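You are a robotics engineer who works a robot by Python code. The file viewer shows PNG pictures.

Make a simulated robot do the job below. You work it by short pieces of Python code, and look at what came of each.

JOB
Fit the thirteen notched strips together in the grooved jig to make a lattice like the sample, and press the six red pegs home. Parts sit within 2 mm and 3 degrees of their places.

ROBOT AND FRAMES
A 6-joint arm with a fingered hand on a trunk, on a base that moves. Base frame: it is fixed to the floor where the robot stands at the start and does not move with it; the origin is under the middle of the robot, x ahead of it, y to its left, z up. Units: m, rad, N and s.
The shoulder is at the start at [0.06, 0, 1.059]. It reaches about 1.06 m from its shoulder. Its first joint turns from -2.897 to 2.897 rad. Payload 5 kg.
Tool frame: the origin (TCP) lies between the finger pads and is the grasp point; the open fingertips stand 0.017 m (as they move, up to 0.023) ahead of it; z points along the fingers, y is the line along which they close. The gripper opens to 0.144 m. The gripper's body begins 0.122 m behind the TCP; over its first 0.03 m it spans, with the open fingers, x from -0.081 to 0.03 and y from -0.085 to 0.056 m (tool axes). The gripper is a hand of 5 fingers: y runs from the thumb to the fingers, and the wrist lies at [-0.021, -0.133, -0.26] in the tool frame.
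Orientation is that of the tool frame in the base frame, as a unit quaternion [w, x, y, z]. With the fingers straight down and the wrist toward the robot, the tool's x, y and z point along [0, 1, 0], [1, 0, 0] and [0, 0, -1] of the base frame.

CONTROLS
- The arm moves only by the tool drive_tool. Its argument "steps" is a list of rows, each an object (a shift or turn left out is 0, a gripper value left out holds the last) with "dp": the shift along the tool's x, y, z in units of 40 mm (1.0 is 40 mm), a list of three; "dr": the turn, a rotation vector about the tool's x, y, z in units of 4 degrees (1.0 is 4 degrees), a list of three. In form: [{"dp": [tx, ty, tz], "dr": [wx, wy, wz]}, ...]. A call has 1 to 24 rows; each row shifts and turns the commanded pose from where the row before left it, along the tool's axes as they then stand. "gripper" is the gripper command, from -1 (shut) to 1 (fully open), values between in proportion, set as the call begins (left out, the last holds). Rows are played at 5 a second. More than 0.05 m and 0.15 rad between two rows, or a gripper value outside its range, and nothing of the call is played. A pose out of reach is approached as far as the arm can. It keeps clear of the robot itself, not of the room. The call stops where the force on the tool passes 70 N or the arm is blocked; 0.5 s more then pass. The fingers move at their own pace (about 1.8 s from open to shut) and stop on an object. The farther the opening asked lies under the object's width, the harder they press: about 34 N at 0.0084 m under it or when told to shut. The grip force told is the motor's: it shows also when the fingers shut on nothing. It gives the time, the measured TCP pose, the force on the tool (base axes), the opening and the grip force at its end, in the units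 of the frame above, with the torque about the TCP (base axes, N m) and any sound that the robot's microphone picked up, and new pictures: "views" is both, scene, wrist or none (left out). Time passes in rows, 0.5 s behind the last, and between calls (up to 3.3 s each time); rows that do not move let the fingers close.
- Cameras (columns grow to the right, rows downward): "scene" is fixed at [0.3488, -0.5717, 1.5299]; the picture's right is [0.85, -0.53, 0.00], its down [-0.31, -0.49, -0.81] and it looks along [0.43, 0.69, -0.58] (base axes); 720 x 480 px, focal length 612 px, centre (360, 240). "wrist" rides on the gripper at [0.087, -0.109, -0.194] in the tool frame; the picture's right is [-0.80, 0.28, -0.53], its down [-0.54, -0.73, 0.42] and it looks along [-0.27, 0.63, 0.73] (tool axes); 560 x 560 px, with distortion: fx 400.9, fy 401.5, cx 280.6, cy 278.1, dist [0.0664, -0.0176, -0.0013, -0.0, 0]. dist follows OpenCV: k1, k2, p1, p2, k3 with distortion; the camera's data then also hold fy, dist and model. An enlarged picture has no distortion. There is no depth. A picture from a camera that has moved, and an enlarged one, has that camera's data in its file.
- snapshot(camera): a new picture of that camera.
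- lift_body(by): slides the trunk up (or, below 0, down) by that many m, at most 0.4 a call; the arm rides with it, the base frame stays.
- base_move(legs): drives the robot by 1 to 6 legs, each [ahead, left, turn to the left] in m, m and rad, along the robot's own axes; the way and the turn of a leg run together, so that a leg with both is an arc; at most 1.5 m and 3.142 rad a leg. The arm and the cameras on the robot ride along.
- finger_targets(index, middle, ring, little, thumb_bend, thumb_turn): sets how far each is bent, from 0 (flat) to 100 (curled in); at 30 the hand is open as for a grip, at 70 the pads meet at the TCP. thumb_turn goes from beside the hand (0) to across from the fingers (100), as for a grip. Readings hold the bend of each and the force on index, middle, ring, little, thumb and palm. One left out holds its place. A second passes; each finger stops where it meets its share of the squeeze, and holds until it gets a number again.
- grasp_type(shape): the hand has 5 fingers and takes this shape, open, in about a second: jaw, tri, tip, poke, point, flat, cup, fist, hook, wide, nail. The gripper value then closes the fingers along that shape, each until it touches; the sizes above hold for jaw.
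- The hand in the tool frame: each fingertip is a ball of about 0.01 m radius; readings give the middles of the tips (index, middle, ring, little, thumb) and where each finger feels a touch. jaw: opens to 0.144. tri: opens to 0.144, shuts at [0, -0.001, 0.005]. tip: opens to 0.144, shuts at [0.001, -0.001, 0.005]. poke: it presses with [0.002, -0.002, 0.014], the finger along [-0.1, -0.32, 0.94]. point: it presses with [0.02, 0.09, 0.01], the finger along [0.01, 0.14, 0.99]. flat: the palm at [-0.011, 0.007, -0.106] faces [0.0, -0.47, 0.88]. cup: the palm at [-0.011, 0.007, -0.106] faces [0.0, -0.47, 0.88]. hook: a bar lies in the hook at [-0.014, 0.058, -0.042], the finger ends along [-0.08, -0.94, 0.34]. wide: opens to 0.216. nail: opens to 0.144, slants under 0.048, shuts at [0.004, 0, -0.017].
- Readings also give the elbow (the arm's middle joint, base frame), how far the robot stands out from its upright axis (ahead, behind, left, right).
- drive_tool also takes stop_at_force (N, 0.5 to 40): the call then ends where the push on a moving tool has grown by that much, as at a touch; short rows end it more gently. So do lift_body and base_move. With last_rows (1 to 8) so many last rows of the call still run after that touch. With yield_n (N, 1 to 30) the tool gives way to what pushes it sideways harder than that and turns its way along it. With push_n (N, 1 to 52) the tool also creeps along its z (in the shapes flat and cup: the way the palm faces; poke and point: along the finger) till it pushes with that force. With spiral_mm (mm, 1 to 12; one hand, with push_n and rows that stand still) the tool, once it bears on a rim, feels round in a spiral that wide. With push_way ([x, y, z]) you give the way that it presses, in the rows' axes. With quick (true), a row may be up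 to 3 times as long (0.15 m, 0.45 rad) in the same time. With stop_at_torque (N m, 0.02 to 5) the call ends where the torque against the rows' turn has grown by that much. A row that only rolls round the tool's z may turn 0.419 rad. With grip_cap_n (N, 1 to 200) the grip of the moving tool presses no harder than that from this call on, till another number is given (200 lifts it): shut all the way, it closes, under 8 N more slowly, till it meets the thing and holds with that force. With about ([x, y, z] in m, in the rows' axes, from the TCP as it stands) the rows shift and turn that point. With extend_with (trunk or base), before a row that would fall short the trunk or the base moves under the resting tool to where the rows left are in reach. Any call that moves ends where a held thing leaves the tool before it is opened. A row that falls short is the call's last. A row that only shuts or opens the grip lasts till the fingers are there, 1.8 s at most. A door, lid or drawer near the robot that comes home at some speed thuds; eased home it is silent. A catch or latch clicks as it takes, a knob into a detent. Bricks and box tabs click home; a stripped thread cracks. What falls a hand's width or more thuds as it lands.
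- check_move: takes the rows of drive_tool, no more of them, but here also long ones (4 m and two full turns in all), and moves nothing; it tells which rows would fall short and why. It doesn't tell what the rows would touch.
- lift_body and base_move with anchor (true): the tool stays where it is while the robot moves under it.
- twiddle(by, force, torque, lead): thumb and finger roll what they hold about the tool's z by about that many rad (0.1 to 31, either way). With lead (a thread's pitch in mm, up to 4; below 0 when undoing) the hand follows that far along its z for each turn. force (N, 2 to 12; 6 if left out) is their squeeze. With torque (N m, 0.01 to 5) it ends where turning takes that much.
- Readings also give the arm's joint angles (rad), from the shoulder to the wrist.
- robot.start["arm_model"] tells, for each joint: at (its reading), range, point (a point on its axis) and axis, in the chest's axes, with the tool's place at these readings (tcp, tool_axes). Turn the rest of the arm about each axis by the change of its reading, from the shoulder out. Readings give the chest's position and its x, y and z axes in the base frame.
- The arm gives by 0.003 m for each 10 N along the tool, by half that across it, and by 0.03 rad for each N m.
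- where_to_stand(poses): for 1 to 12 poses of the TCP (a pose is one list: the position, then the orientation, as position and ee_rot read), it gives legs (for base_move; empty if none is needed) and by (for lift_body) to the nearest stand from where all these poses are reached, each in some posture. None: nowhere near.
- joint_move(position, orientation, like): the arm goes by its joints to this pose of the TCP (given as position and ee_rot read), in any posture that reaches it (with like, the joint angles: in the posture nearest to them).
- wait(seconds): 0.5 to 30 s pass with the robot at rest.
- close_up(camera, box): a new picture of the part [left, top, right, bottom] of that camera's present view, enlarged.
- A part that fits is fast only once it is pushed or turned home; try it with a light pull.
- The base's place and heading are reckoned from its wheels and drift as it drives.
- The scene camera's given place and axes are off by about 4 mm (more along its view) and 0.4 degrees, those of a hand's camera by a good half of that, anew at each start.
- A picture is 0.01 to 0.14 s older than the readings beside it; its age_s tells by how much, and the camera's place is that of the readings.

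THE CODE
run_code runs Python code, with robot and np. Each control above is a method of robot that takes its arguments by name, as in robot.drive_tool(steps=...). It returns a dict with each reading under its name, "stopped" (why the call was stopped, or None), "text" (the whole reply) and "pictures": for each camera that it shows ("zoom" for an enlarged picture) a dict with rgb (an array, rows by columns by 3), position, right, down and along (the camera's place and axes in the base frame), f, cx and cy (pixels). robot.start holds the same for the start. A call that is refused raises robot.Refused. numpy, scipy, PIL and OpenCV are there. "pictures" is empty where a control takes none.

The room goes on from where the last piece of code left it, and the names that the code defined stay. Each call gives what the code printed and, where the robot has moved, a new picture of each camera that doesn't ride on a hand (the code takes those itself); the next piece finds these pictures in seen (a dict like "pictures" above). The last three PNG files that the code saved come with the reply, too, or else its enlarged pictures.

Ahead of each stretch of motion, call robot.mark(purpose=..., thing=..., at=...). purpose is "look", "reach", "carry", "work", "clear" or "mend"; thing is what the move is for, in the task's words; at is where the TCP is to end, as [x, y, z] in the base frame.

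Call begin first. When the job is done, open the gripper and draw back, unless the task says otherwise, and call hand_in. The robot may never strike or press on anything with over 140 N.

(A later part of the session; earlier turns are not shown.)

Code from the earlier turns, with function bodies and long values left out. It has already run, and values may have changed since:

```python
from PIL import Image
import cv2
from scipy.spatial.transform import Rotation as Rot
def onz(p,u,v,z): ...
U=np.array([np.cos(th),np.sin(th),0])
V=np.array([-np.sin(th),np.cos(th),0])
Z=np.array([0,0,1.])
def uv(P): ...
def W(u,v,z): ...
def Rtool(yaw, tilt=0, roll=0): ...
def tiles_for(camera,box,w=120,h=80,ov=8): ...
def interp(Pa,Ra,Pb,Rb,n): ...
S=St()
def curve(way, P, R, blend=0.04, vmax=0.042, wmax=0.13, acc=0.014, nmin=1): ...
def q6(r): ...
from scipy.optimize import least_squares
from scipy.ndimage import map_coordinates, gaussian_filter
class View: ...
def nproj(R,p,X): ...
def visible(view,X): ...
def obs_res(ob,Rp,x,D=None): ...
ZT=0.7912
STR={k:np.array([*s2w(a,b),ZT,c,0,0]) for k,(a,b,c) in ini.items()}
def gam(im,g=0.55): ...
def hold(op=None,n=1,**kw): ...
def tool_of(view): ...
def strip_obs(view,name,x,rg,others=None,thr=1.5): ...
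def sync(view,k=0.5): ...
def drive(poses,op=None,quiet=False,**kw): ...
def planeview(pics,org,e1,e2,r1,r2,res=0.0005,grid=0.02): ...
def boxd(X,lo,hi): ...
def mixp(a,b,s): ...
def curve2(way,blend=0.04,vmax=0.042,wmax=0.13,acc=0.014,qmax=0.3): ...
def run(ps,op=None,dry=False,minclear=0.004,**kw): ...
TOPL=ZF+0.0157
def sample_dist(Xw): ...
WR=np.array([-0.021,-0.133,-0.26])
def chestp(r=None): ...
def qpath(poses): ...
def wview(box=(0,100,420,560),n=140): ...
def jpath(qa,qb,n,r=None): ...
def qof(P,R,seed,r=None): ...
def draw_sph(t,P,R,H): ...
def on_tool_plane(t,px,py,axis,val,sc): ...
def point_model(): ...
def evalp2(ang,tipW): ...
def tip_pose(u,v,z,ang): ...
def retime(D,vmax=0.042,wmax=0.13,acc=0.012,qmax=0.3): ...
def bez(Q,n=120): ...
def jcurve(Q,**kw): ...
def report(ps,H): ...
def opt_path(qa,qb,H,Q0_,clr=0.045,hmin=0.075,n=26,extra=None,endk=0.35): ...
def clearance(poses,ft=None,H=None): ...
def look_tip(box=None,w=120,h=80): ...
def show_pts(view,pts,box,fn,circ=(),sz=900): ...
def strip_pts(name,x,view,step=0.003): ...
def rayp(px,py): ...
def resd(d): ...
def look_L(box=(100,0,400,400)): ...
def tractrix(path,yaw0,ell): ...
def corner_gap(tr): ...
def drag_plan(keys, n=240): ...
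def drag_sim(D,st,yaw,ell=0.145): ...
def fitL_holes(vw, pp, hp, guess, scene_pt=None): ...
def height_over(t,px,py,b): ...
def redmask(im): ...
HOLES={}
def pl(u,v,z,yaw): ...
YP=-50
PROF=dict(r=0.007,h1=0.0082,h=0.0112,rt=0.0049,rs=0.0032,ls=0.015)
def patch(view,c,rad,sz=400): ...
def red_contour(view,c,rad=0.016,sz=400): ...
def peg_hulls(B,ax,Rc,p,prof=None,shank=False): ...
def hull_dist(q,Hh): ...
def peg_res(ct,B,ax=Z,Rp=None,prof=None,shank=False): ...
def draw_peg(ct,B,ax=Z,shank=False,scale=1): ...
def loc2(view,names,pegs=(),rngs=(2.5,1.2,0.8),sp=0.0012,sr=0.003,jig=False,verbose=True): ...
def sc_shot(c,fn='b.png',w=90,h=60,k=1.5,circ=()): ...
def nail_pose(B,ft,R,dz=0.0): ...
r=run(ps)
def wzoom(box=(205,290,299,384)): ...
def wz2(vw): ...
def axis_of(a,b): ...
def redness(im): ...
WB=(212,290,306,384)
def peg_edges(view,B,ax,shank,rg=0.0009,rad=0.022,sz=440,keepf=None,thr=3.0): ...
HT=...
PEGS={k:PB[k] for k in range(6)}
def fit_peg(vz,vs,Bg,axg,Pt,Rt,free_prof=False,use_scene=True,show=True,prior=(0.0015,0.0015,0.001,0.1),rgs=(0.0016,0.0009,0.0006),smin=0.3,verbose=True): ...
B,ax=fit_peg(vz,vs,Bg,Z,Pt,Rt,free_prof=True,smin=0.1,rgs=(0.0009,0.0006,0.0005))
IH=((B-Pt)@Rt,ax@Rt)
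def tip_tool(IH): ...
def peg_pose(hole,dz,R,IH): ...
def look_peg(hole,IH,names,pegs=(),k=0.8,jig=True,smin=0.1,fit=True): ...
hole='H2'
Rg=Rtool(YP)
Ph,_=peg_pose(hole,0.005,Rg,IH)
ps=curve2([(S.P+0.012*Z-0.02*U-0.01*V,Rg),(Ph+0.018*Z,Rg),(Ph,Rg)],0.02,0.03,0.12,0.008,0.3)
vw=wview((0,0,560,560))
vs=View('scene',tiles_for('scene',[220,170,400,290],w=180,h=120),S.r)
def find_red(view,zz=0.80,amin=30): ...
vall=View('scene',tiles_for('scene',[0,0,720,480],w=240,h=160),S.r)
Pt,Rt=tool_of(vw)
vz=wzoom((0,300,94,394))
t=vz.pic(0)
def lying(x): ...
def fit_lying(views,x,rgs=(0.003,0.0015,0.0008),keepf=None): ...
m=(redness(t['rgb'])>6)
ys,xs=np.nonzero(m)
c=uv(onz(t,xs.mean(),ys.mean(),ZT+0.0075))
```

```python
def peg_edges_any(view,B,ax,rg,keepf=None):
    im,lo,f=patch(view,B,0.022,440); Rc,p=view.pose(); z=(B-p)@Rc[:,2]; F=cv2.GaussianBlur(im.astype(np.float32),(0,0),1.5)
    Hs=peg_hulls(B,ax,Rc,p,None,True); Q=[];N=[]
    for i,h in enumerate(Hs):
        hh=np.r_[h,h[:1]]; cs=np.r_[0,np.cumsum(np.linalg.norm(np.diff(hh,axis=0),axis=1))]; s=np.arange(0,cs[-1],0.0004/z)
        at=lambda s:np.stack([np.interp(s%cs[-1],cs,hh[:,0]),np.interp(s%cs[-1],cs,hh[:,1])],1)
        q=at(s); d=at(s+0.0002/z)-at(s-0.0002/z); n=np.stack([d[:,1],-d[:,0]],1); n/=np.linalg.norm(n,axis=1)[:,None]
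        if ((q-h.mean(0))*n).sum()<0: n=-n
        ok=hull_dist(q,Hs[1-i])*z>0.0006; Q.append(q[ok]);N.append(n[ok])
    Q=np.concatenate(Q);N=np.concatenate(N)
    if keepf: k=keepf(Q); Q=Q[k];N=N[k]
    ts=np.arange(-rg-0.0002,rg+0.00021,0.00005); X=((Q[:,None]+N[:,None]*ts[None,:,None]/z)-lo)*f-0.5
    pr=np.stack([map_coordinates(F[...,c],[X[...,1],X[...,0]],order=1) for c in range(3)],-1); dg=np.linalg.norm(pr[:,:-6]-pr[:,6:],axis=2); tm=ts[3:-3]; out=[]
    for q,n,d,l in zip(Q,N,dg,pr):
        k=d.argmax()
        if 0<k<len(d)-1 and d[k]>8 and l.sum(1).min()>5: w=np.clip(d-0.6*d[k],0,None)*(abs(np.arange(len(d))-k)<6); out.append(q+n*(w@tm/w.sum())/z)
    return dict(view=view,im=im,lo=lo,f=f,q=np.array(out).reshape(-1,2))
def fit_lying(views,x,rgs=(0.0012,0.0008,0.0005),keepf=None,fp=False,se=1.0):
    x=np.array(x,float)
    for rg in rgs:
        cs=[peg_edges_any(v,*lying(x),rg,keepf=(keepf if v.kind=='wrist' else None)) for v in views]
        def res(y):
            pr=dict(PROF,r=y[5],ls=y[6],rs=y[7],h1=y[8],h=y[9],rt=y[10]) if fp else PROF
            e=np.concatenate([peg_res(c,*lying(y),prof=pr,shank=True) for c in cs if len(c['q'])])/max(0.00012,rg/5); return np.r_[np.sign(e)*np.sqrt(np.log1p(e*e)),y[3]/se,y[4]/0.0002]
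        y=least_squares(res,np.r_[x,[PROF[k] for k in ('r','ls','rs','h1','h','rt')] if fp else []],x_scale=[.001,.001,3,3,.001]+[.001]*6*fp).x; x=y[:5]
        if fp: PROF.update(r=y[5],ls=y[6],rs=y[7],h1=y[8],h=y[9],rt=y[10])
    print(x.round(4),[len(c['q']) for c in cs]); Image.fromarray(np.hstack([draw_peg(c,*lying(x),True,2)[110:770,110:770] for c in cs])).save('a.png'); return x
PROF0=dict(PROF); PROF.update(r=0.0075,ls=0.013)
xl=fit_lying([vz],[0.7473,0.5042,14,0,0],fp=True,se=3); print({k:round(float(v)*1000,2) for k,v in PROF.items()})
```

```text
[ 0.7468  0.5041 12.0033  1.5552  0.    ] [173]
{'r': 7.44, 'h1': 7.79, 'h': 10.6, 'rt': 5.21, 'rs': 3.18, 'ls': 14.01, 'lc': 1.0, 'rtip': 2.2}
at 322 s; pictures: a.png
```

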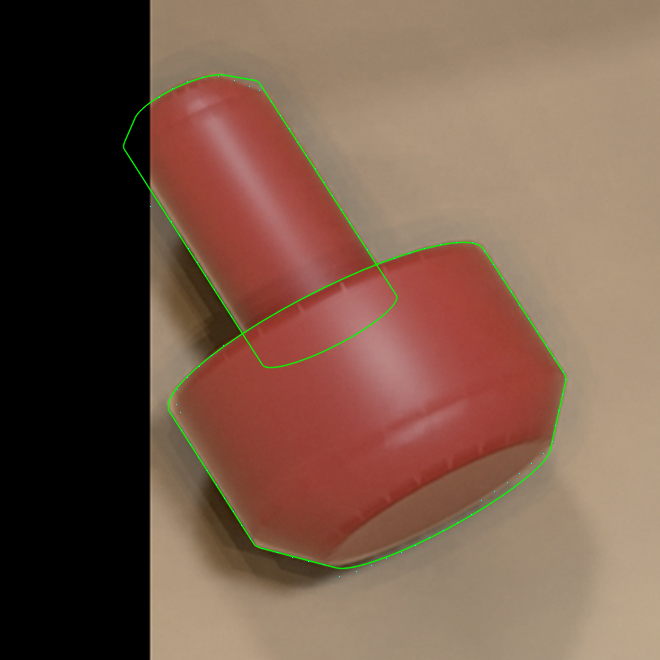

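```python
PROF.update(r=0.0074,h1=0.0077,h=0.0103,rt=0.0053,rs=0.0031,ls=0.014,lc=0.0012,rtip=0.002)
def nail_model(op=0.005):
    A=np.array; L=[]
    def chain(pts):
        for a,b in zip(pts[:-1],pts[1:]):
            for s in np.linspace(0,1,5): L.append(A(a)+(A(b)-A(a))*s)
    chain([(0.004,0.0145+op,-0.016,.0095),(0.005,0.036+op,-0.023,.0125),(0.008,0.052+op*.6,-0.052,.014),(0.010,0.045,-0.115,.014)])
    chain([(0.003,-0.017-op,-0.018,.0105),(0.003,-0.046-op,-0.026,.014),(0.003,-0.047-op*.6,-0.062,.016),(0.004,-0.045,-0.095,.021),(0.005,-0.04,-0.13,.02)])
    chain([(-0.015,0.046,-0.111,.014),(-0.015,0.040,-0.040,.015),(-0.015,0.003,-0.046,.013),(-0.012,-0.005,-0.067,.011)])
    chain([(-0.039,0.036,-0.107,.014),(-0.040,0.030,-0.042,.015),(-0.038,-0.006,-0.053,.013),(-0.035,-0.01,-0.079,.011)])
    chain([(-0.065,0.025,-0.108,.015),(-0.065,0.018,-0.054,.015),(-0.058,-0.011,-0.058,.013),(-0.052,-0.012,-0.087,.011)])
    for x in (-0.06,-0.025,0.006): chain([(x,0.025,-0.122,0.022),(x*0.7-0.005,-0.05,-0.165,0.028)])
    chain([(-0.021,-0.075,-0.183,0.045),(-0.021,-0.133,-0.26,0.06)])
    chain([(0.02,-0.10,-0.21,0.01),(0.093,-0.122,-0.21,0.01)]); L.append(A((0.089,-0.113,-0.199,0.018))); L.append(A((0.094,-0.125,-0.213,0.018)))
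    return np.array(L)
HN=nail_model(); HCUR=HN
def env_dist(Xw):
    X=uv(Xw); return np.min([boxd(X,[0.4475,-0.012,0.7],[2,1.3,ZT]),boxd(X,[0.468,0.056,0.7],[0.718,0.433,0.8104]),boxd(X,[0.483,0.068,0.7],[0.703,0.42,TOPL]),boxd(X,[0.78,0.444,0.7],[0.809,0.684,HT]),boxd(X,[0.787,0.495,0.7],[0.803,0.672,HT+0.0105]),sample_dist(Xw)],0)
def env_clear(P,R,H,skip=(0,1,15,16)):
    d=env_dist(P+H[:,:3]@R.T)-H[:,3]; d[list(skip)]=9; return round(float(d.min()),4),int(d.argmin())
GC=np.array([0.0038,-0.001,-0.0168])
Bl,axl=lying(xl); Gp=Bl+axl*0.0045; print(uv(Gp))
for tilt in (15,18,22):
    R=Rtool(xl[2]-90,tilt,0); P=Gp+0.0036*Z-R@GC; q,e=qof(P,R,q6(S.r)); print(tilt,q.round(2),e,env_clear(P,R,HN),'heights',[(i,round(float((P+R@HN[i,:3])[2]-HN[i,3]-ZT),4)) for i in (4,19,39,54,69)])
qpick=q
for hole in ('H0','H1','H2'):
    for yaw in (-78,-60,-45,-25):
        R=Rtool(yaw,-67,0); P=W(*HOLES[hole])+0.0115*Z-R@(GC+[0,0,0.004]); q=qpick.copy(); Rp=Rtool(xl[2]-90,18); Pp=Gp-Rp@GC+0.05*Z
        qs=qpath([(Pp,Rp)]+interp(Pp,Rp,P,R,20)); q=qs[-1]
        print(hole,yaw,q.round(2),'minq5 %.2f'%abs(qs[:,4]).min(),'err %.4f'%qof(P,R,q)[1],env_clear(P,R,HN),'cam',uv(P+R@[0.087,-0.109,-0.194]).round(3),'wrist',uv(P+R@WR).round(3))
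```

```text
[0.7424 0.5032 0.8009]
15 [-0.32  0.47  1.68 -1.15  1.32  2.  ] 2.811944953426481e-06 (0.0029, 2) heights [(4, 0.0049), (19, 0.0058), (39, 0.0137), (54, 0.0091), (69, 0.0142)]
18 [-0.33  0.45  1.73 -1.18  1.27  2.09] 7.862096674665447e-10 (0.0029, 2) heights [(4, 0.0049), (19, 0.0056), (39, 0.0124), (54, 0.0066), (69, 0.0102)]
22 [-0.34  0.42  1.79 -1.22  1.21  2.22] 4.813614090165809e-09 (0.0029, 2) heights [(4, 0.0048), (19, 0.0054), (39, 0.0106), (54, 0.0031), (69, 0.0048)]
H0 -78 [-0.21  0.68  1.58 -1.76  2.8   0.16] minq5 1.35 err 0.0000 (0.0019, 4) cam [0.678 0.545 0.827] wrist [0.691 0.572 0.952]
H0 -60 [-0.33  0.6   1.71 -1.65  2.47  0.34] minq5 1.35 err 0.0000 (0.0019, 4) cam [0.624 0.591 0.827] wrist [0.628 0.621 0.952]
H0 -45 [-0.43  0.51  1.85 -1.62  2.25  0.45] minq5 1.35 err 0.0000 (0.0019, 4) cam [0.57  0.615 0.827] wrist [0.566 0.645 0.952]
H0 -25 [-0.56  0.38  2.07 -1.64  1.99  0.57] minq5 1.35 err 0.0000 (0.0019, 4) cam [0.492 0.624 0.827] wrist [0.478 0.651 0.952]
H1 -78 [-0.16  0.9   1.18 -2.21  3.13 -0.33] minq5 1.35 err 0.0443 (-0.0131, 106) cam [0.766 0.545 0.827] wrist [0.779 0.572 0.952]
H1 -60 [-0.26  0.78  1.39 -1.86  2.62  0.08] minq5 1.35 err 0.0000 (0.0019, 4) cam [0.712 0.591 0.827] wrist [0.716 0.621 0.952]
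H1 -45 [-0.34  0.68  1.57 -1.74  2.3   0.29] minq5 1.35 err 0.0000 (0.0019, 4) cam [0.658 0.615 0.827] wrist [0.654 0.645 0.952]
H1 -25 [-0.44  0.52  1.84 -1.71  1.96  0.47] minq5 1.35 err 0.0000 (0.0019, 4) cam [0.58  0.624 0.827] wrist [0.566 0.651 0.952]
H2 -78 [-0.13  1.35  0.33 -2.55  3.13 -0.79] minq5 1.35 err 0.1517 (0.0019, 4) cam [0.854 0.545 0.827] wrist [0.867 0.572 0.952]
H2 -60 [-0.21  1.04  0.93 -2.3   2.97 -0.45] minq5 1.35 err 0.0000 (-0.017, 105) cam [0.8   0.591 0.827] wrist [0.804 0.621 0.952]
H2 -45 [-0.28  0.88  1.21 -1.88  2.38  0.06] minq5 1.35 err 0.0000 (0.0034, 2) cam [0.746 0.615 0.827] wrist [0.742 0.645 0.952]
H2 -25 [-0.35  0.68  1.56 -1.77  1.95  0.35] minq5 1.35 err 0.0000 (0.0036, 17) cam [0.668 0.624 0.827] wrist [0.654 0.651 0.952]
at 322 s; pictures: none, as the robot has not moved
```

```python
TILTP=19
Rp=Rtool(xl[2]-90,TILTP,-3.5); Pp=Gp+0.0035*Z-Rp@GC
ps=curve2([(S.P+0.012*Z+0.02*V+0.012*U,mixp((S.P,S.R),(Pp,Rp),0.25)[1]),(Pp+0.055*Z,mixp((S.P,S.R),(Pp,Rp),0.9)[1]),(Pp+0.022*Z,Rp)],0.025,0.03,0.11,0.008,0.3)
print([env_clear(P,R,HN,skip=()) for P,R in ps])
robot.mark(purpose='mend',thing='the red peg that fell on the table',at=[float(c) for c in Pp])
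r=run(ps+[ps[-1]],op=0.026); print(r['fingertips'])
vw=wview((0,0,420,560)); loc2(vw,list('HAG'),pegs=(1,2),jig=True); sync(vw,0.8); Pt,Rt=tool_of(vw); ft=np.array(r['fingertips'])
vs=sc_shot(Gp,w=120,h=80)
def not_fingers(view,Pt,Rt):
    ft=np.array(S.r['fingertips'])
    def f(Q):
        Rc,p=view.pose(); keep=np.ones(len(Q),bool)
        for i,rr,back in ((0,0.0106,np.array([0,0.012,-0.004])),(4,0.0118,np.array([0,-0.012,-0.004]))):
            for s in (0,0.5,1,1.5):
                c=Pt+Rt@(ft[i]+s*back); q=nproj(Rc,p,np.array([c]))[0][0]; keep&=np.linalg.norm(Q-q,axis=1)>rr/((c-p)@Rc[:,2])
        return keep
    return f
vz=wzoom((180,300,274,394)); vz.d=vw.d.copy(); xl=fit_lying([vz],xl,keepf=not_fingers(vz,Pt,Rt),rgs=(0.0015,0.0008,0.0005))
Image.fromarray(gam(robot.snapshot(camera='wrist')['pictures']['wrist']['rgb'],0.75)).resize((900,900),Image.LANCZOS).save('c.png')
```

```text
[(0.0357, 0), (0.0394, 0), (0.0442, 0), (0.0451, 0), (0.0473, 0), (0.0468, 54), (0.0471, 0), (0.0336, 0), (0.0264, 4), (0.0222, 15)]
11 rows {'q': array([-0.35,  0.44,  1.71, -1.25,  1.36,  2.09]), 'err': 0.0, 'q5': 1.12, 'lim': 0.61, 'step': 0.12} sample 0.2074 every row is in reach
t 324.3 uvz [0.7438 0.5027 0.8089] err mm [-0.9  1.1 -0.4] rot err deg [-0.01 -0.2   0.07] F [-0.6 -0.6 -0.4] T [-0.01 -0.02  0.02] open 0.0262 grip 0.1 stop None []
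[[0.003, 0.0241, -0.0162], [-0.0117, -0.0052, -0.0673], [-0.034, -0.0105, -0.078], [-0.0514, -0.0119, -0.0886], [0.0035, -0.0244, -0.0182]]
loc {'G': 34} [96, 101] med 0.16 d [-1.23 -0.    2.25] [ 0.26 -0.08  0.02]
vision-cmd mm [-0.87  2.94  0.77] deg [ 0.27 -0.14  0.31]
[0.7473 0.5055 9.5383 1.0726 0.0002] [92]
at 324 s; pictures: scene, b.png, a.png, c.png
```

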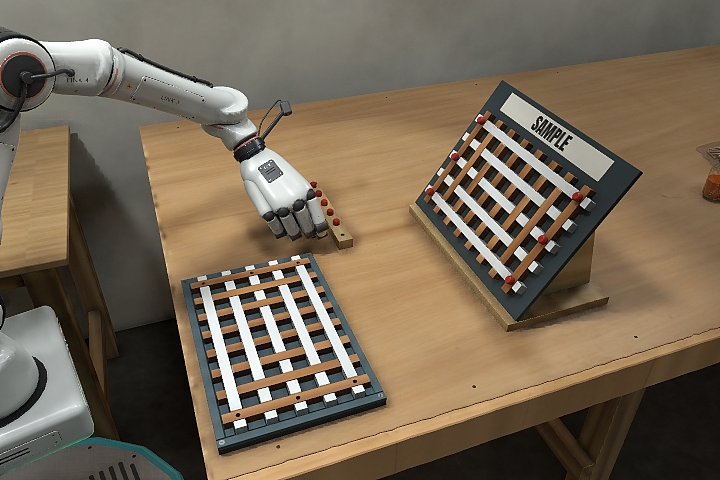

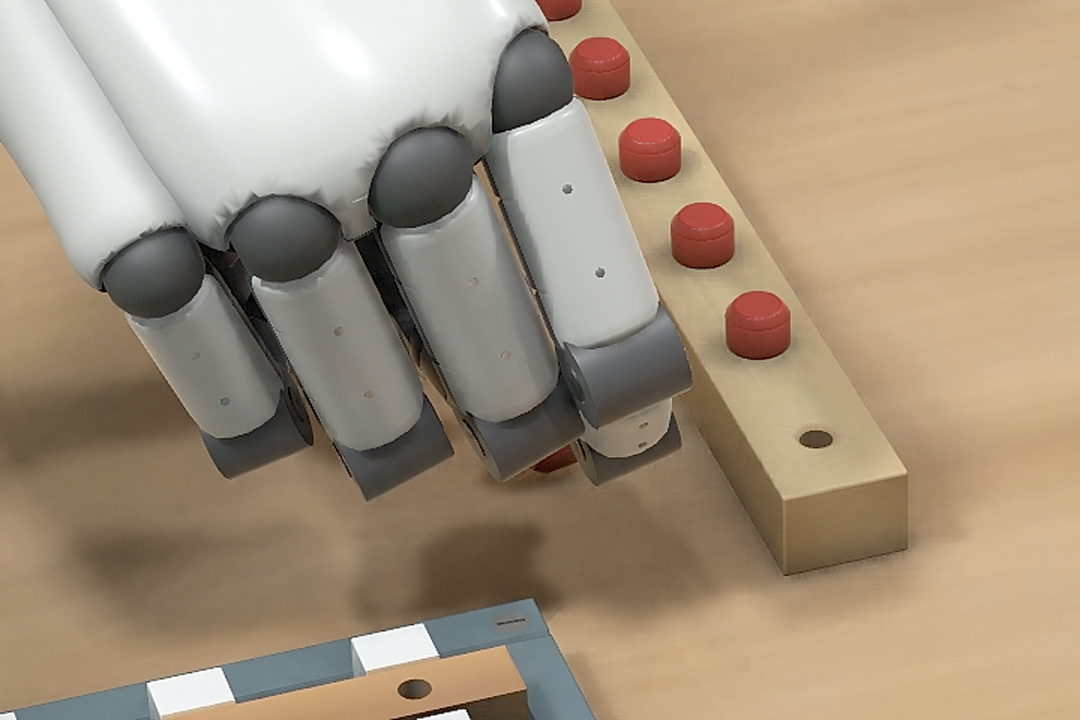

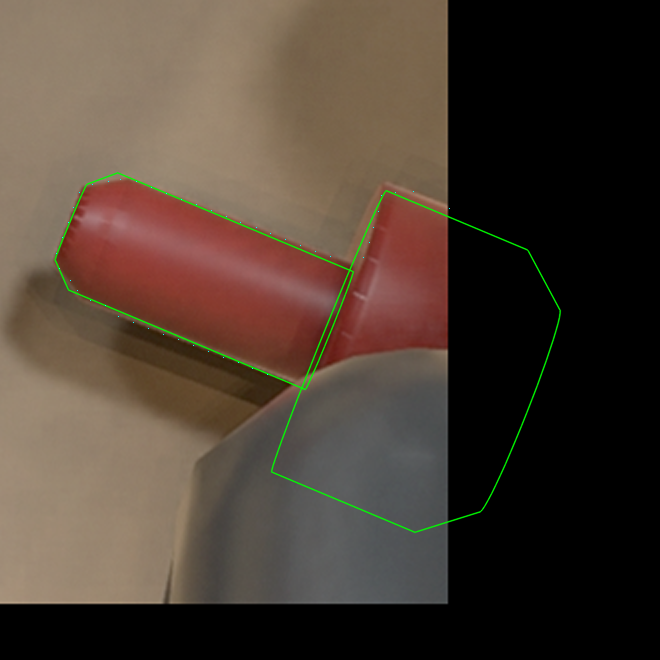

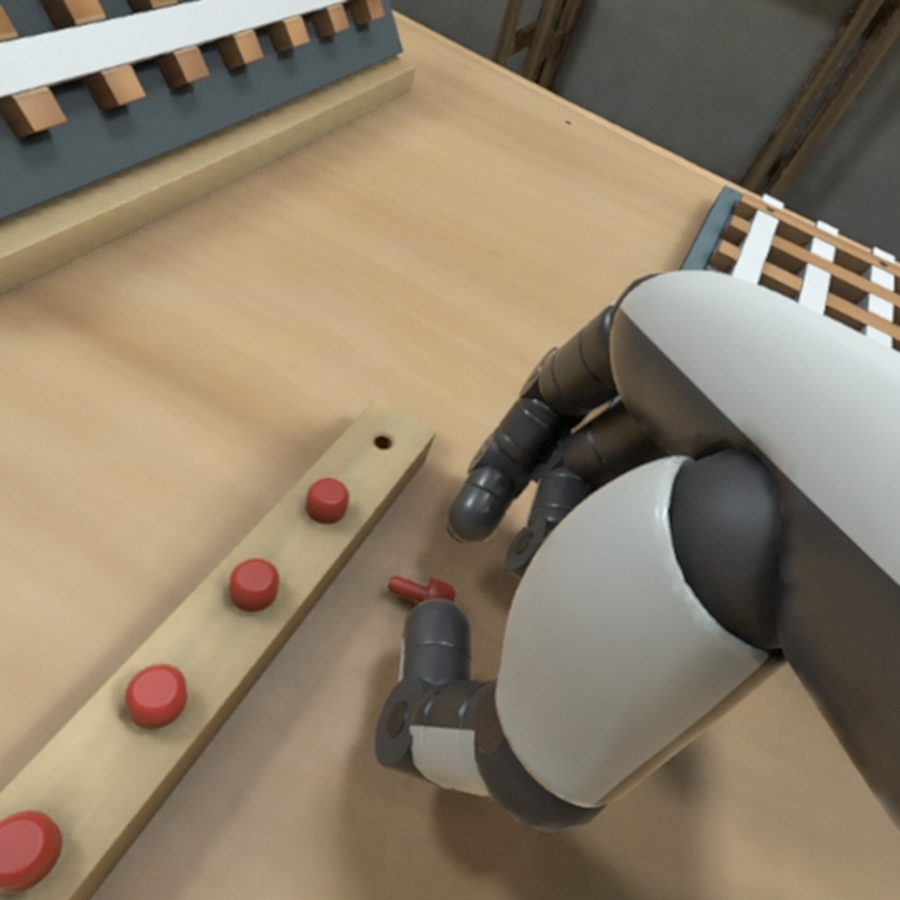

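```python
def loc_pegs(view,pegs,sp=0.0012,sr=0.003,rgs=(0.002,0.001,0.0006),keepf=None,names=(),verbose=True):
    for rg in rgs:
        cts=[(peg_edges(view,PEGS[k],Z,False,rg,keepf=keepf),PEGS[k]) for k in pegs if visible(view,np.array([PEGS[k]+0.005*Z]))[0] or k==pegs[0]]; cts=[c for c in cts if len(c[0]['q'])>15]
        obs=[(strip_obs(view,k,STR[k],rg*1200,STR),STR[k]) for k in names]; obs=[o for o in obs if len(o[0]['I'])>5]
        def raw(d):
            Rp=view.pose(d=d); return np.concatenate([peg_res(ct,B,Rp=Rp,prof=PROF0) for ct,B in cts]+[obs_res(ob,Rp,x) for ob,x in obs])
        def res(d):
            e=raw(d)/max(0.00015,rg/5); return np.r_[np.sign(e)*np.sqrt(np.log1p(e*e))*0.5,d[:3]/sp,d[3:]/sr]
        view.d=least_squares(res,view.d,x_scale='jac').x
    if verbose: print('loc pegs',[len(c['q']) for c,B in cts],{ob['name']:len(ob['I']) for ob,x in obs},'med %.2f'%(1000*np.median(abs(raw(view.d)))),'d',(uv(view.d[:3])*1000).round(2),np.degrees(uv(view.d[3:])).round(2))
vw.d=np.zeros(6); loc_pegs(vw,(1,2,3,4)); sync(vw,0.8); Pt,Rt=tool_of(vw)
vz=wzoom((215,315,309,409)); vz.d=vw.d.copy(); xl=fit_lying([vz],xl,keepf=not_fingers(vz,Pt,Rt),rgs=(0.0015,0.0008,0.0005))
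Bl,axl=lying(xl); Gp=Bl+axl*0.0042
Rp=Rtool(xl[2]-90,TILTP,-3.5); GC=np.array([0.0038,-0.0005,-0.017]); Pp=Gp+0.0035*Z-Rp@GC; print(uv(Pp-S.P)*1000)
ps=curve([(Pp+0.014*Z,Rp),(Pp+0.004*Z,Rp)],S.P,S.R,vmax=0.005,acc=0.005,wmax=0.03,blend=0.004)+[(Pp+(0.004-0.001*k)*Z,Rp) for k in range(1,10)]
r=run(ps,stop_at_force=2.0); print(r.get('touch'),r['finger forces'],r['fingertips'])
vw=wview((0,140,420,560)); loc_pegs(vw,(1,2,3,4)); sync(vw,0.5); Pt,Rt=tool_of(vw); ft=np.array(r['fingertips'])
vz=wzoom(WB); vz.d=vw.d.copy(); xl=fit_lying([vz],xl,keepf=not_fingers(vz,Pt,Rt),rgs=(0.0015,0.0008,0.0005)); Bl,axl=lying(xl); Gp=Bl+axl*0.0042
print('grip point in tool',((Gp-Pt)@Rt*1000).round(1),'tip heights',[round(float((Pt+Rt@ft[i])[2]-ZT),4) for i in (0,4)],'along axis from base',[round(float((Pt+Rt@ft[i]-Bl)@axl),4) for i in (0,4)])
vs=sc_shot(Gp,w=120,h=80)
```

```text
loc pegs [94, 101, 124, 101] {} med 0.05 d [-0.1  -0.18  0.16] [-0.   -0.03 -0.14]
vision-cmd mm [ 0.45 -0.55 -1.37] deg [-0.21  0.02 -0.1 ]
[0.7477 0.505  9.7847 2.1185 0.0002] [121]
[  1.4222  -0.4367 -21.5296]
14 rows {'q': array([-0.36,  0.5 ,  1.7 , -1.25,  1.36,  2.15]), 'err': 0.0, 'q5': 1.36, 'lim': 0.85, 'step': 0.02} sample 0.2066 every row is in reach
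t 326.7 uvz [0.7468 0.5017 0.7907] err mm [ 1.1 -1.4  0. ] rot err deg [-0.22  0.15 -0.31] F [-0.1 -0.9 -0.3] T [ 0.03 -0.   -0.01] open 0.0265 grip 0.1 stop stopped in row 10: the force on the tool changed by as much as was asked; the commanded pose now lies on the row's line, as far along as the tool got []
[None, None, None, None, [-0.0039, -0.0279, -0.0067]] [0.0, 0.0, 0.1, 0.0, 0.6, 0.0] [[0.003, 0.0241, -0.0162], [-0.0117, -0.0052, -0.0673], [-0.034, -0.0105, -0.078], [-0.0514, -0.0119, -0.0886], [0.0035, -0.0244, -0.0182]]
loc pegs [101, 102, 122, 65] {} med 0.06 d [-0.25  0.24  0.34] [ 0.02 -0.04 -0.04]
vision-cmd mm [ 0.79 -1.19 -0.42] deg [-0.05  0.19 -0.25]
[ 0.7477  0.505  12.0408 -0.9309  0.0002] [149]
grip point in tool [  1.1  -2.  -11. ] tip heights [0.0146, 0.0138] along axis from base [0.0056, 0.0027]
at 327 s; pictures: scene, a.png, b.png
```

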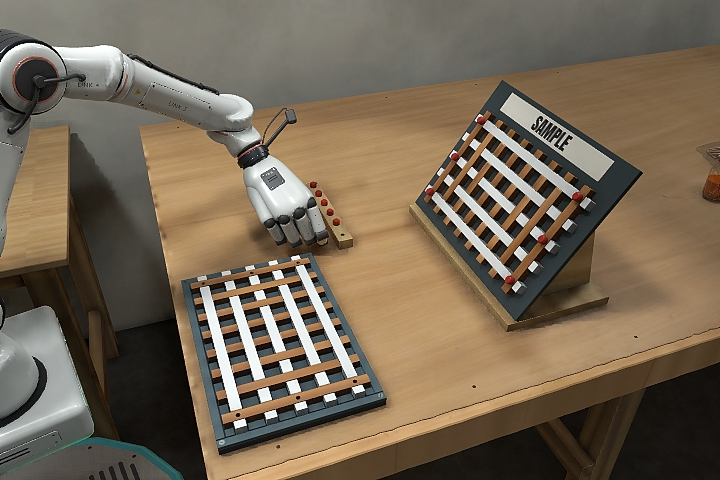

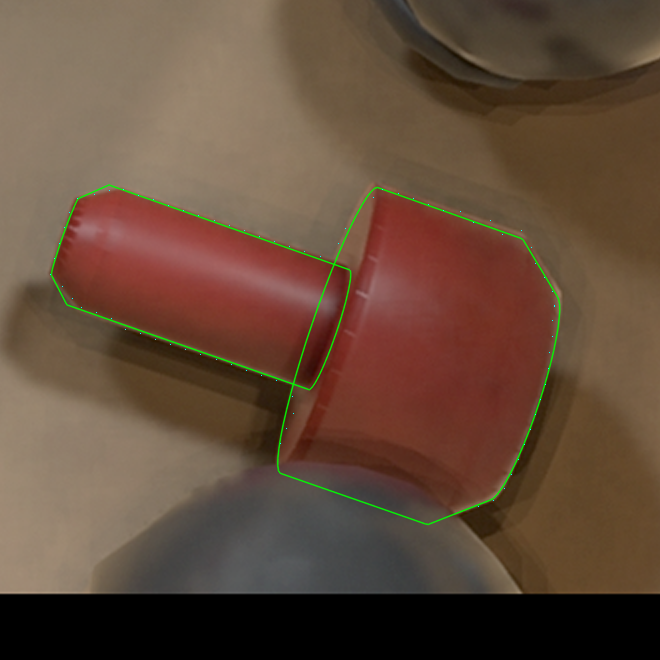

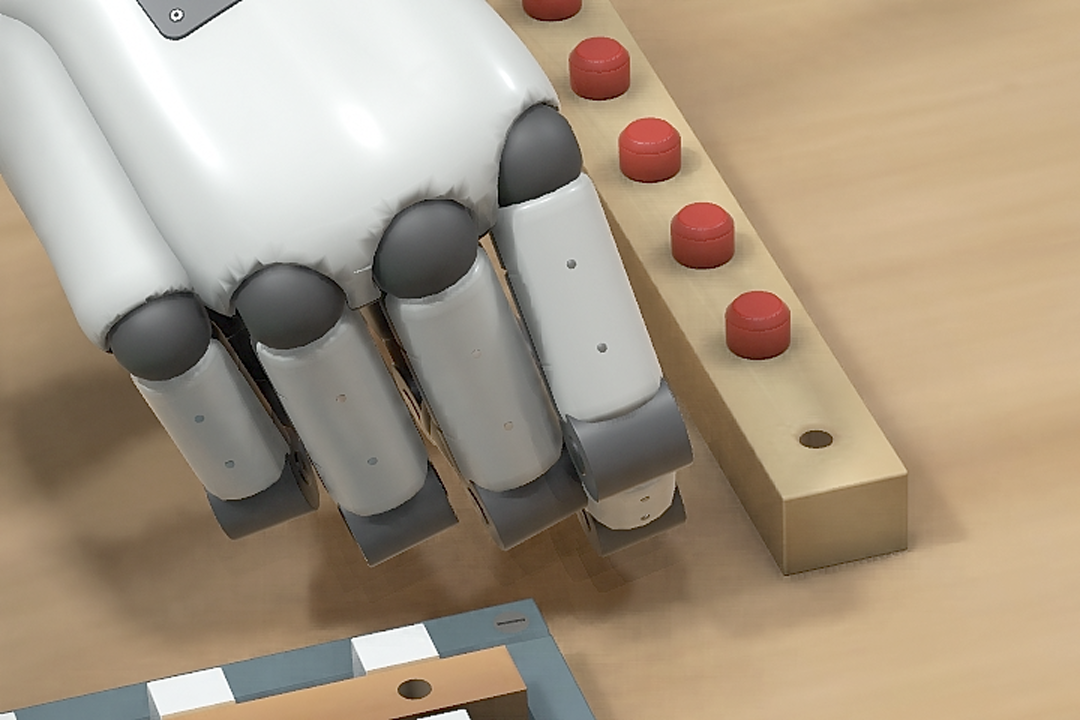

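```python
Bl,axl=lying([0.7477,0.505,11.5,0,0]); piv=S.P+S.R@np.array([-0.0039,-0.0279,-0.0067]); dR=Rot.from_rotvec(np.array([-axl[0],-axl[1],0])*np.radians(2.2)).as_matrix()
Rn=dR@S.R; Pn=piv+dR@(S.P-piv)+axl*0.0013
print('index dz',(Pn+Rn@ft[0]-S.P-S.R@ft[0])[2],'thumb dz',(Pn+Rn@ft[4]-S.P-S.R@ft[4])[2])
assert (Pn+Rn@ft[0]-S.P-S.R@ft[0])[2]<0
r=drive([(Pn,Rn),(Pn,Rn),(Pn,Rn),(Pn,Rn)],op=0.0,grip_cap_n=5); print(r.get('touch'),r['finger forces'],r['fingertips'])
if r['grasp_force']<3: r=hold(None,n=2); print(r.get('touch'),r['finger forces'],r['fingertips'])
vw=wview((0,140,420,560)); loc_pegs(vw,(1,2,3,4)); sync(vw,0.3); Pt,Rt=tool_of(vw); ft=np.array(r['fingertips'])
vz=wzoom(WB); vz.d=vw.d.copy(); xl=fit_lying([vz],xl,keepf=not_fingers(vz,Pt,Rt),rgs=(0.002,0.001,0.0005),se=4); Bl,axl=lying(xl)
print('tip heights',[round(float((Pt+Rt@ft[i])[2]-ZT),4) for i in (0,4)],'along axis from base',[round(float((Pt+Rt@ft[i]-Bl)@axl),4) for i in (0,4)])
print('base in tool',((Bl-Pt)@Rt*1000).round(1),(axl@Rt).round(3))
```

```text
index dz -0.0019825476614770653 thumb dz -0.00012089615549339822
t 328.0 uvz [0.7454 0.503  0.7901] err mm [0.6 0.7 0.7] rot err deg [-0.16 -0.12 -0.17] F [-0.6 -0.4 -0.1] T [-0.05  0.    0.02] open 0.0105 grip 5.3 stop None []
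[[0.003, 0.0051, -0.0154], None, None, None, [0.0028, -0.0082, -0.016]] [2.3, 0.1, 0.0, 0.0, 2.5, 0.0] [[0.0049, 0.013, -0.0181], [-0.012, -0.0053, -0.0703], [-0.0353, -0.0099, -0.0812], [-0.0512, -0.0119, -0.0907], [0.003, -0.0178, -0.0177]]
loc pegs [98, 112, 126, 60] {} med 0.06 d [-0.59 -0.64  0.94] [ 0.02 -0.02 -0.04]
vision-cmd mm [ 0.36 -0.45 -0.62] deg [-0.12 -0.16 -0.16]
[ 0.7475  0.5041 13.6388 -1.848   0.0002] [103]
tip heights [0.0144, 0.0127] along axis from base [0.0049, 0.0038]
base in tool [  6.4  -1.5 -10.7] [-0.952  0.091 -0.291]
at 328 s; pictures: scene, a.png
```

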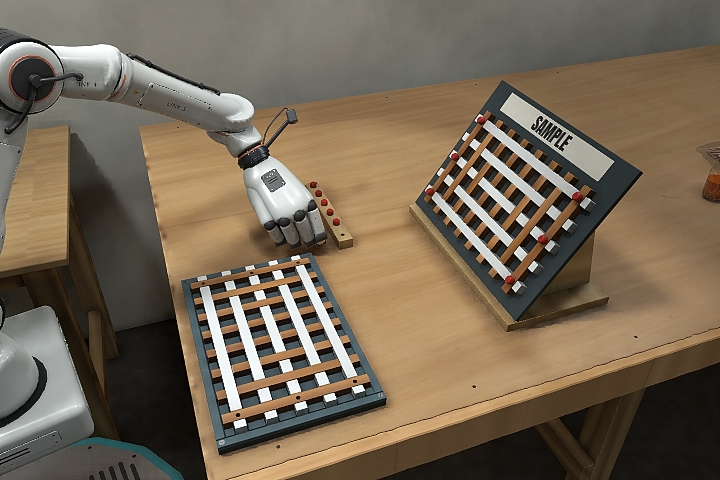

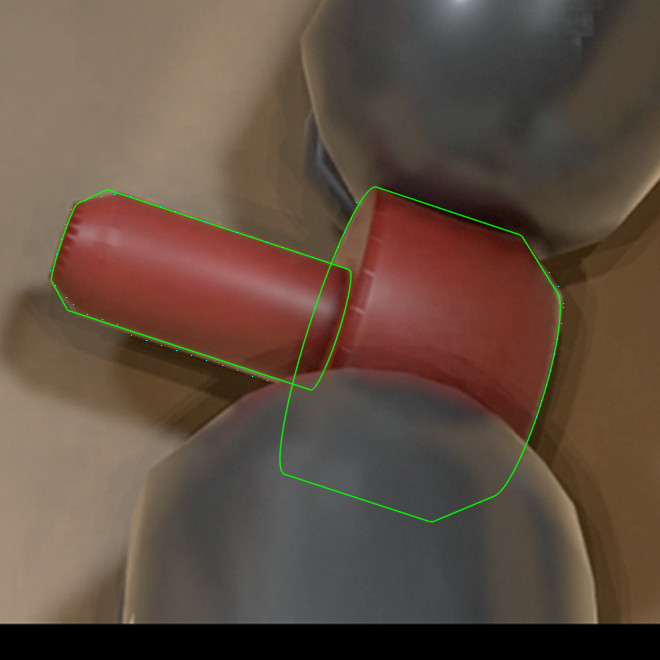

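```python
IH=((Bl-Pt)@Rt,np.array([-0.945,0.08,-0.32])/np.linalg.norm([-0.945,0.08,-0.32]))
def upright_R(IH,yaw,short=0.0):
    R=Rtool(yaw,-70,0); a=R@IH[1]; w=np.cross(a,Z); R=Rot.from_rotvec(w/np.linalg.norm(w)*np.arcsin(np.linalg.norm(w))).as_matrix()@R
    return R@Rot.from_euler('y',short,degrees=True).as_matrix()
YH=-56; Rh=upright_R(IH,YH,2.5); print(Rot.from_matrix(Rtool(YH).T@Rh).as_euler('YXZ',degrees=True))
HN=nail_model(0.0); HCUR=HN
for dz in (0.003,-0.006):
    P,R=peg_pose('H0',dz,Rh,IH); print(dz,env_clear(P,R,HN),'cam',uv(P+R@[0.087,-0.109,-0.194]).round(3),[(i,round(float((P+R@HN[i,:3])[2]-HN[i,3]-TOPL),4)) for i in (0,4,9,15,19,24)],qpath(interp(S.P,S.R,P,R,20))[-1].round(2))
def by_tip(u,v,z,R): return W(u,v,z)-R@tip_tool(IH),R
Rm1=mixp((S.P,S.R),(S.P,Rh),0.5)[1]
way=[(S.P+0.028*Z-0.006*U,S.R),by_tip(0.645,0.49,0.842,Rm1),by_tip(0.515,0.462,0.836,Rh)]
ps=curve2(way,0.025,0.04,0.125,0.012,0.33); print([env_clear(P,R,HN) for P,R in ps]); run(ps,dry=True)
Image.new('RGB',(8,8)).save('s.png')
```

```text
[-68.8539  -1.7051   4.2564]
0.003 (0.0084, 106) cam [0.611 0.598 0.821] [(0, 0.0129), (4, 0.0133), (9, 0.0207), (15, 0.0111), (19, 0.0081), (24, 0.019)] [-0.37  0.6   1.74 -1.76  2.53  0.33]
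-0.006 (-0.0006, 106) cam [0.611 0.598 0.812] [(0, 0.0039), (4, 0.0043), (9, 0.0117), (15, 0.0021), (19, -0.0009), (24, 0.01)] [-0.37  0.61  1.74 -1.73  2.5   0.36]
[(0.0129, 17), (0.0316, 17), (0.0365, 17), (0.0385, 4), (0.0414, 4), (0.043, 4), (0.0446, 4), (0.0458, 4), (0.0449, 4), (0.0426, 4), (0.0401, 4), (0.0372, 4), (0.0341, 4), (0.0314, 4), (0.0254, 106), (0.0203, 106)]
16 rows {'q': array([-0.46,  0.68,  1.56, -1.98,  2.84,  0.04]), 'err': 0.0, 'q5': 1.34, 'lim': 0.03, 'step': 0.17} sample 0.21 every row is in reach
at 328 s; pictures: scene, s.png
```

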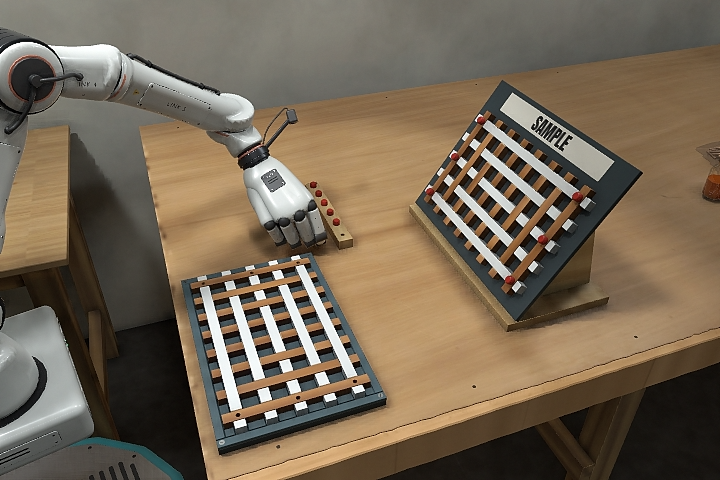

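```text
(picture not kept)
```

```python
YH=-42; a_=np.array([-0.945,0.04,-0.32]); Rh=upright_R((IH[0],a_/np.linalg.norm(a_)),YH,3.5)
for dz in (0.003,-0.006):
    P,R=peg_pose('H0',dz,Rh,IH); print(dz,env_clear(P,R,HN),'cam',uv(P+R@[0.087,-0.109,-0.194]).round(3),qpath(interp(S.P,S.R,P,R,20))[-1].round(2))
Rm1=mixp((S.P,S.R),(S.P,Rh),0.5)[1]
way=[(S.P+0.028*Z-0.006*U,S.R),by_tip(0.645,0.49,0.842,Rm1),by_tip(0.52,0.458,0.836,Rh)]
ps=curve2(way,0.025,0.04,0.125,0.012,0.33); print([env_clear(P,R,HN)[0] for P,R in ps])
robot.mark(purpose='carry',thing='the red peg that fell on the table',at=[float(c) for c in peg_pose('H0',-0.007,Rh,IH)[0]])
r=run(ps); print(r.get('touch'),r['finger forces'],r['fingertips'])
vw=wview((0,0,420,560)); Pt,Rt=tool_of(vw)
Image.fromarray(gam(robot.snapshot(camera='wrist')['pictures']['wrist']['rgb'],0.75)).resize((900,900),Image.LANCZOS).save('c.png')
vs=sc_shot(Pt+Rt@IH[0]); vz=wz2(vw); Image.fromarray(gam(vz.pic(0)['rgb'],0.7)).save('a.png')
```

```text
0.003 (0.0113, 17) cam [0.56  0.617 0.828] [-0.46  0.49  1.88 -1.67  2.26  0.45]
-0.006 (0.0025, 17) cam [0.56  0.617 0.819] [-0.46  0.51  1.88 -1.65  2.24  0.48]
[0.0126, 0.0306, 0.0359, 0.0386, 0.0416, 0.0436, 0.0454, 0.047, 0.0475, 0.0457, 0.0434, 0.0408, 0.0378, 0.0346, 0.0317, 0.0298, 0.0289]
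17 rows {'q': array([-0.53,  0.58,  1.7 , -1.76,  2.45,  0.29]), 'err': 0.0, 'q5': 1.34, 'lim': 0.42, 'step': 0.16} sample 0.2099 every row is in reach
t 331.9 uvz [0.5125 0.4483 0.8514] err mm [-0.2  1.4 -0.5] rot err deg [ 0.11 -0.03 -0.03] F [-0.4  0.5  0.1] T [ 0.04 -0.04 -0.02] open 0.0076 grip 5.0 stop None []
[[0.0043, 0.0052, -0.0146], None, None, None, [0.0041, -0.0077, -0.0144]] [4.3, 0.1, 0.1, 0.0, 4.4, 0.0] [[0.005, 0.0126, -0.0167], [-0.012, -0.0041, -0.0814], [-0.0356, -0.0073, -0.0905], [-0.0528, -0.0088, -0.0995], [0.0038, -0.0176, -0.018]]
at 332 s; pictures: scene, c.png, b.png, a.png
```

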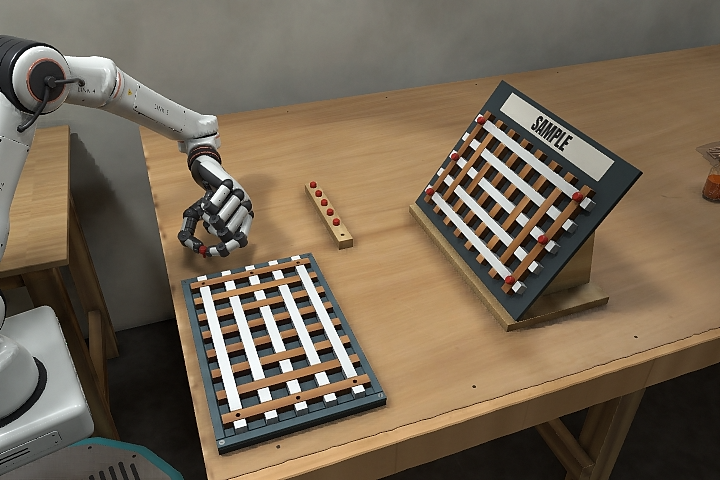

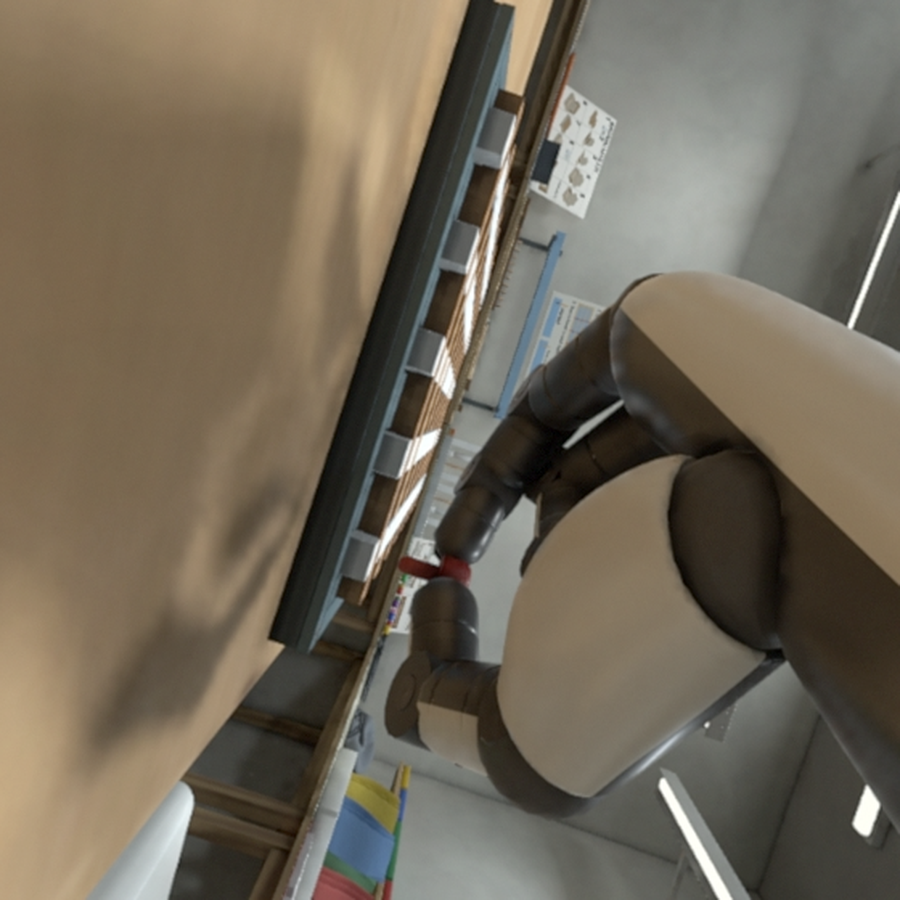

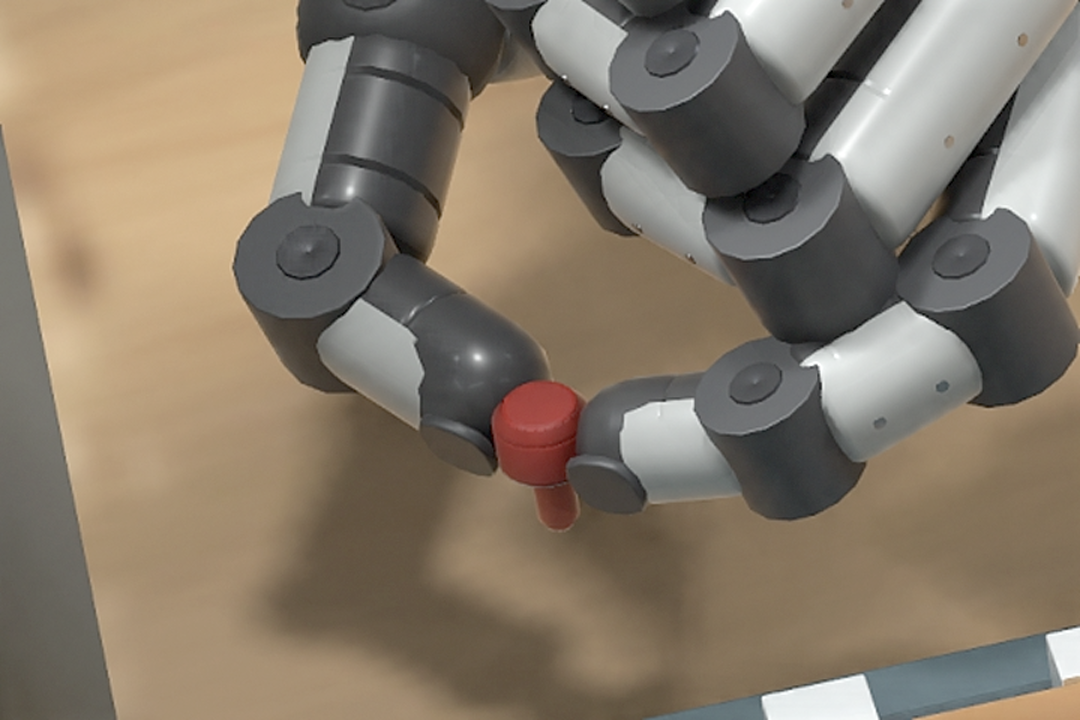

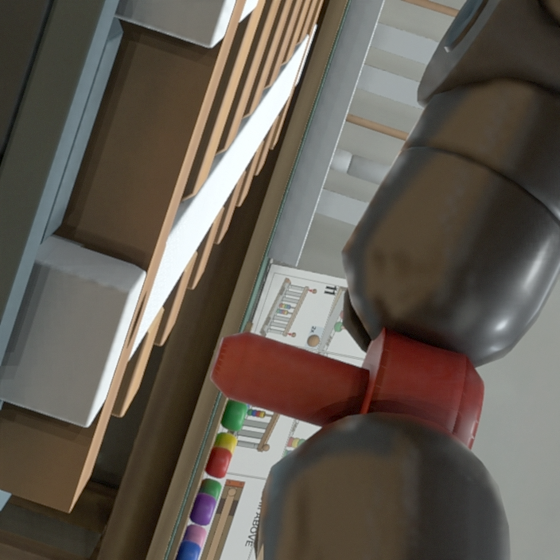

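```python
vw.d=np.zeros(6); loc2(vw,list('HDKJFG'),jig=True,rngs=(2.5,1.5,1.0,0.8)); Pt,Rt=tool_of(vw); print(uv(Pt-S.P)*1000)
pts=np.concatenate([strip_pts(k,STR[k],vw) for k in 'HDKJFG']); show_pts(vw,pts[visible(vw,pts)],(160,130,340,410),'c.png',sz=1100)
vz.d=vw.d.copy()
B,ax=fit_peg(vz,vs,Pt+Rt@IH[0],Rt@IH[1],Pt,Rt,smin=-2,rgs=(0.003,0.0015,0.0008,0.0005),prior=(0.003,0.003,0.003,0.2)); print(uv(B-ax*PROF['ls']),ax@Rt)
```

```text
loc {'H': 58, 'D': 40, 'K': 36, 'J': 34, 'F': 37, 'G': 34} [] med 0.08 d [-1.44 -0.34 -1.7 ] [-0.04 -0.04  0.26]
[-0.1296  0.0774 -2.1659]
peg base in tool [  6.9   -1.89 -10.62] tip in tool [20.15 -3.29 -6.33] lean uv deg [-0.2 -5.5] n 86 97 med 0.03
[0.5196 0.4588 0.8334] [-0.9465  0.1003 -0.3068]
at 332 s; pictures: c.png, a.png
```

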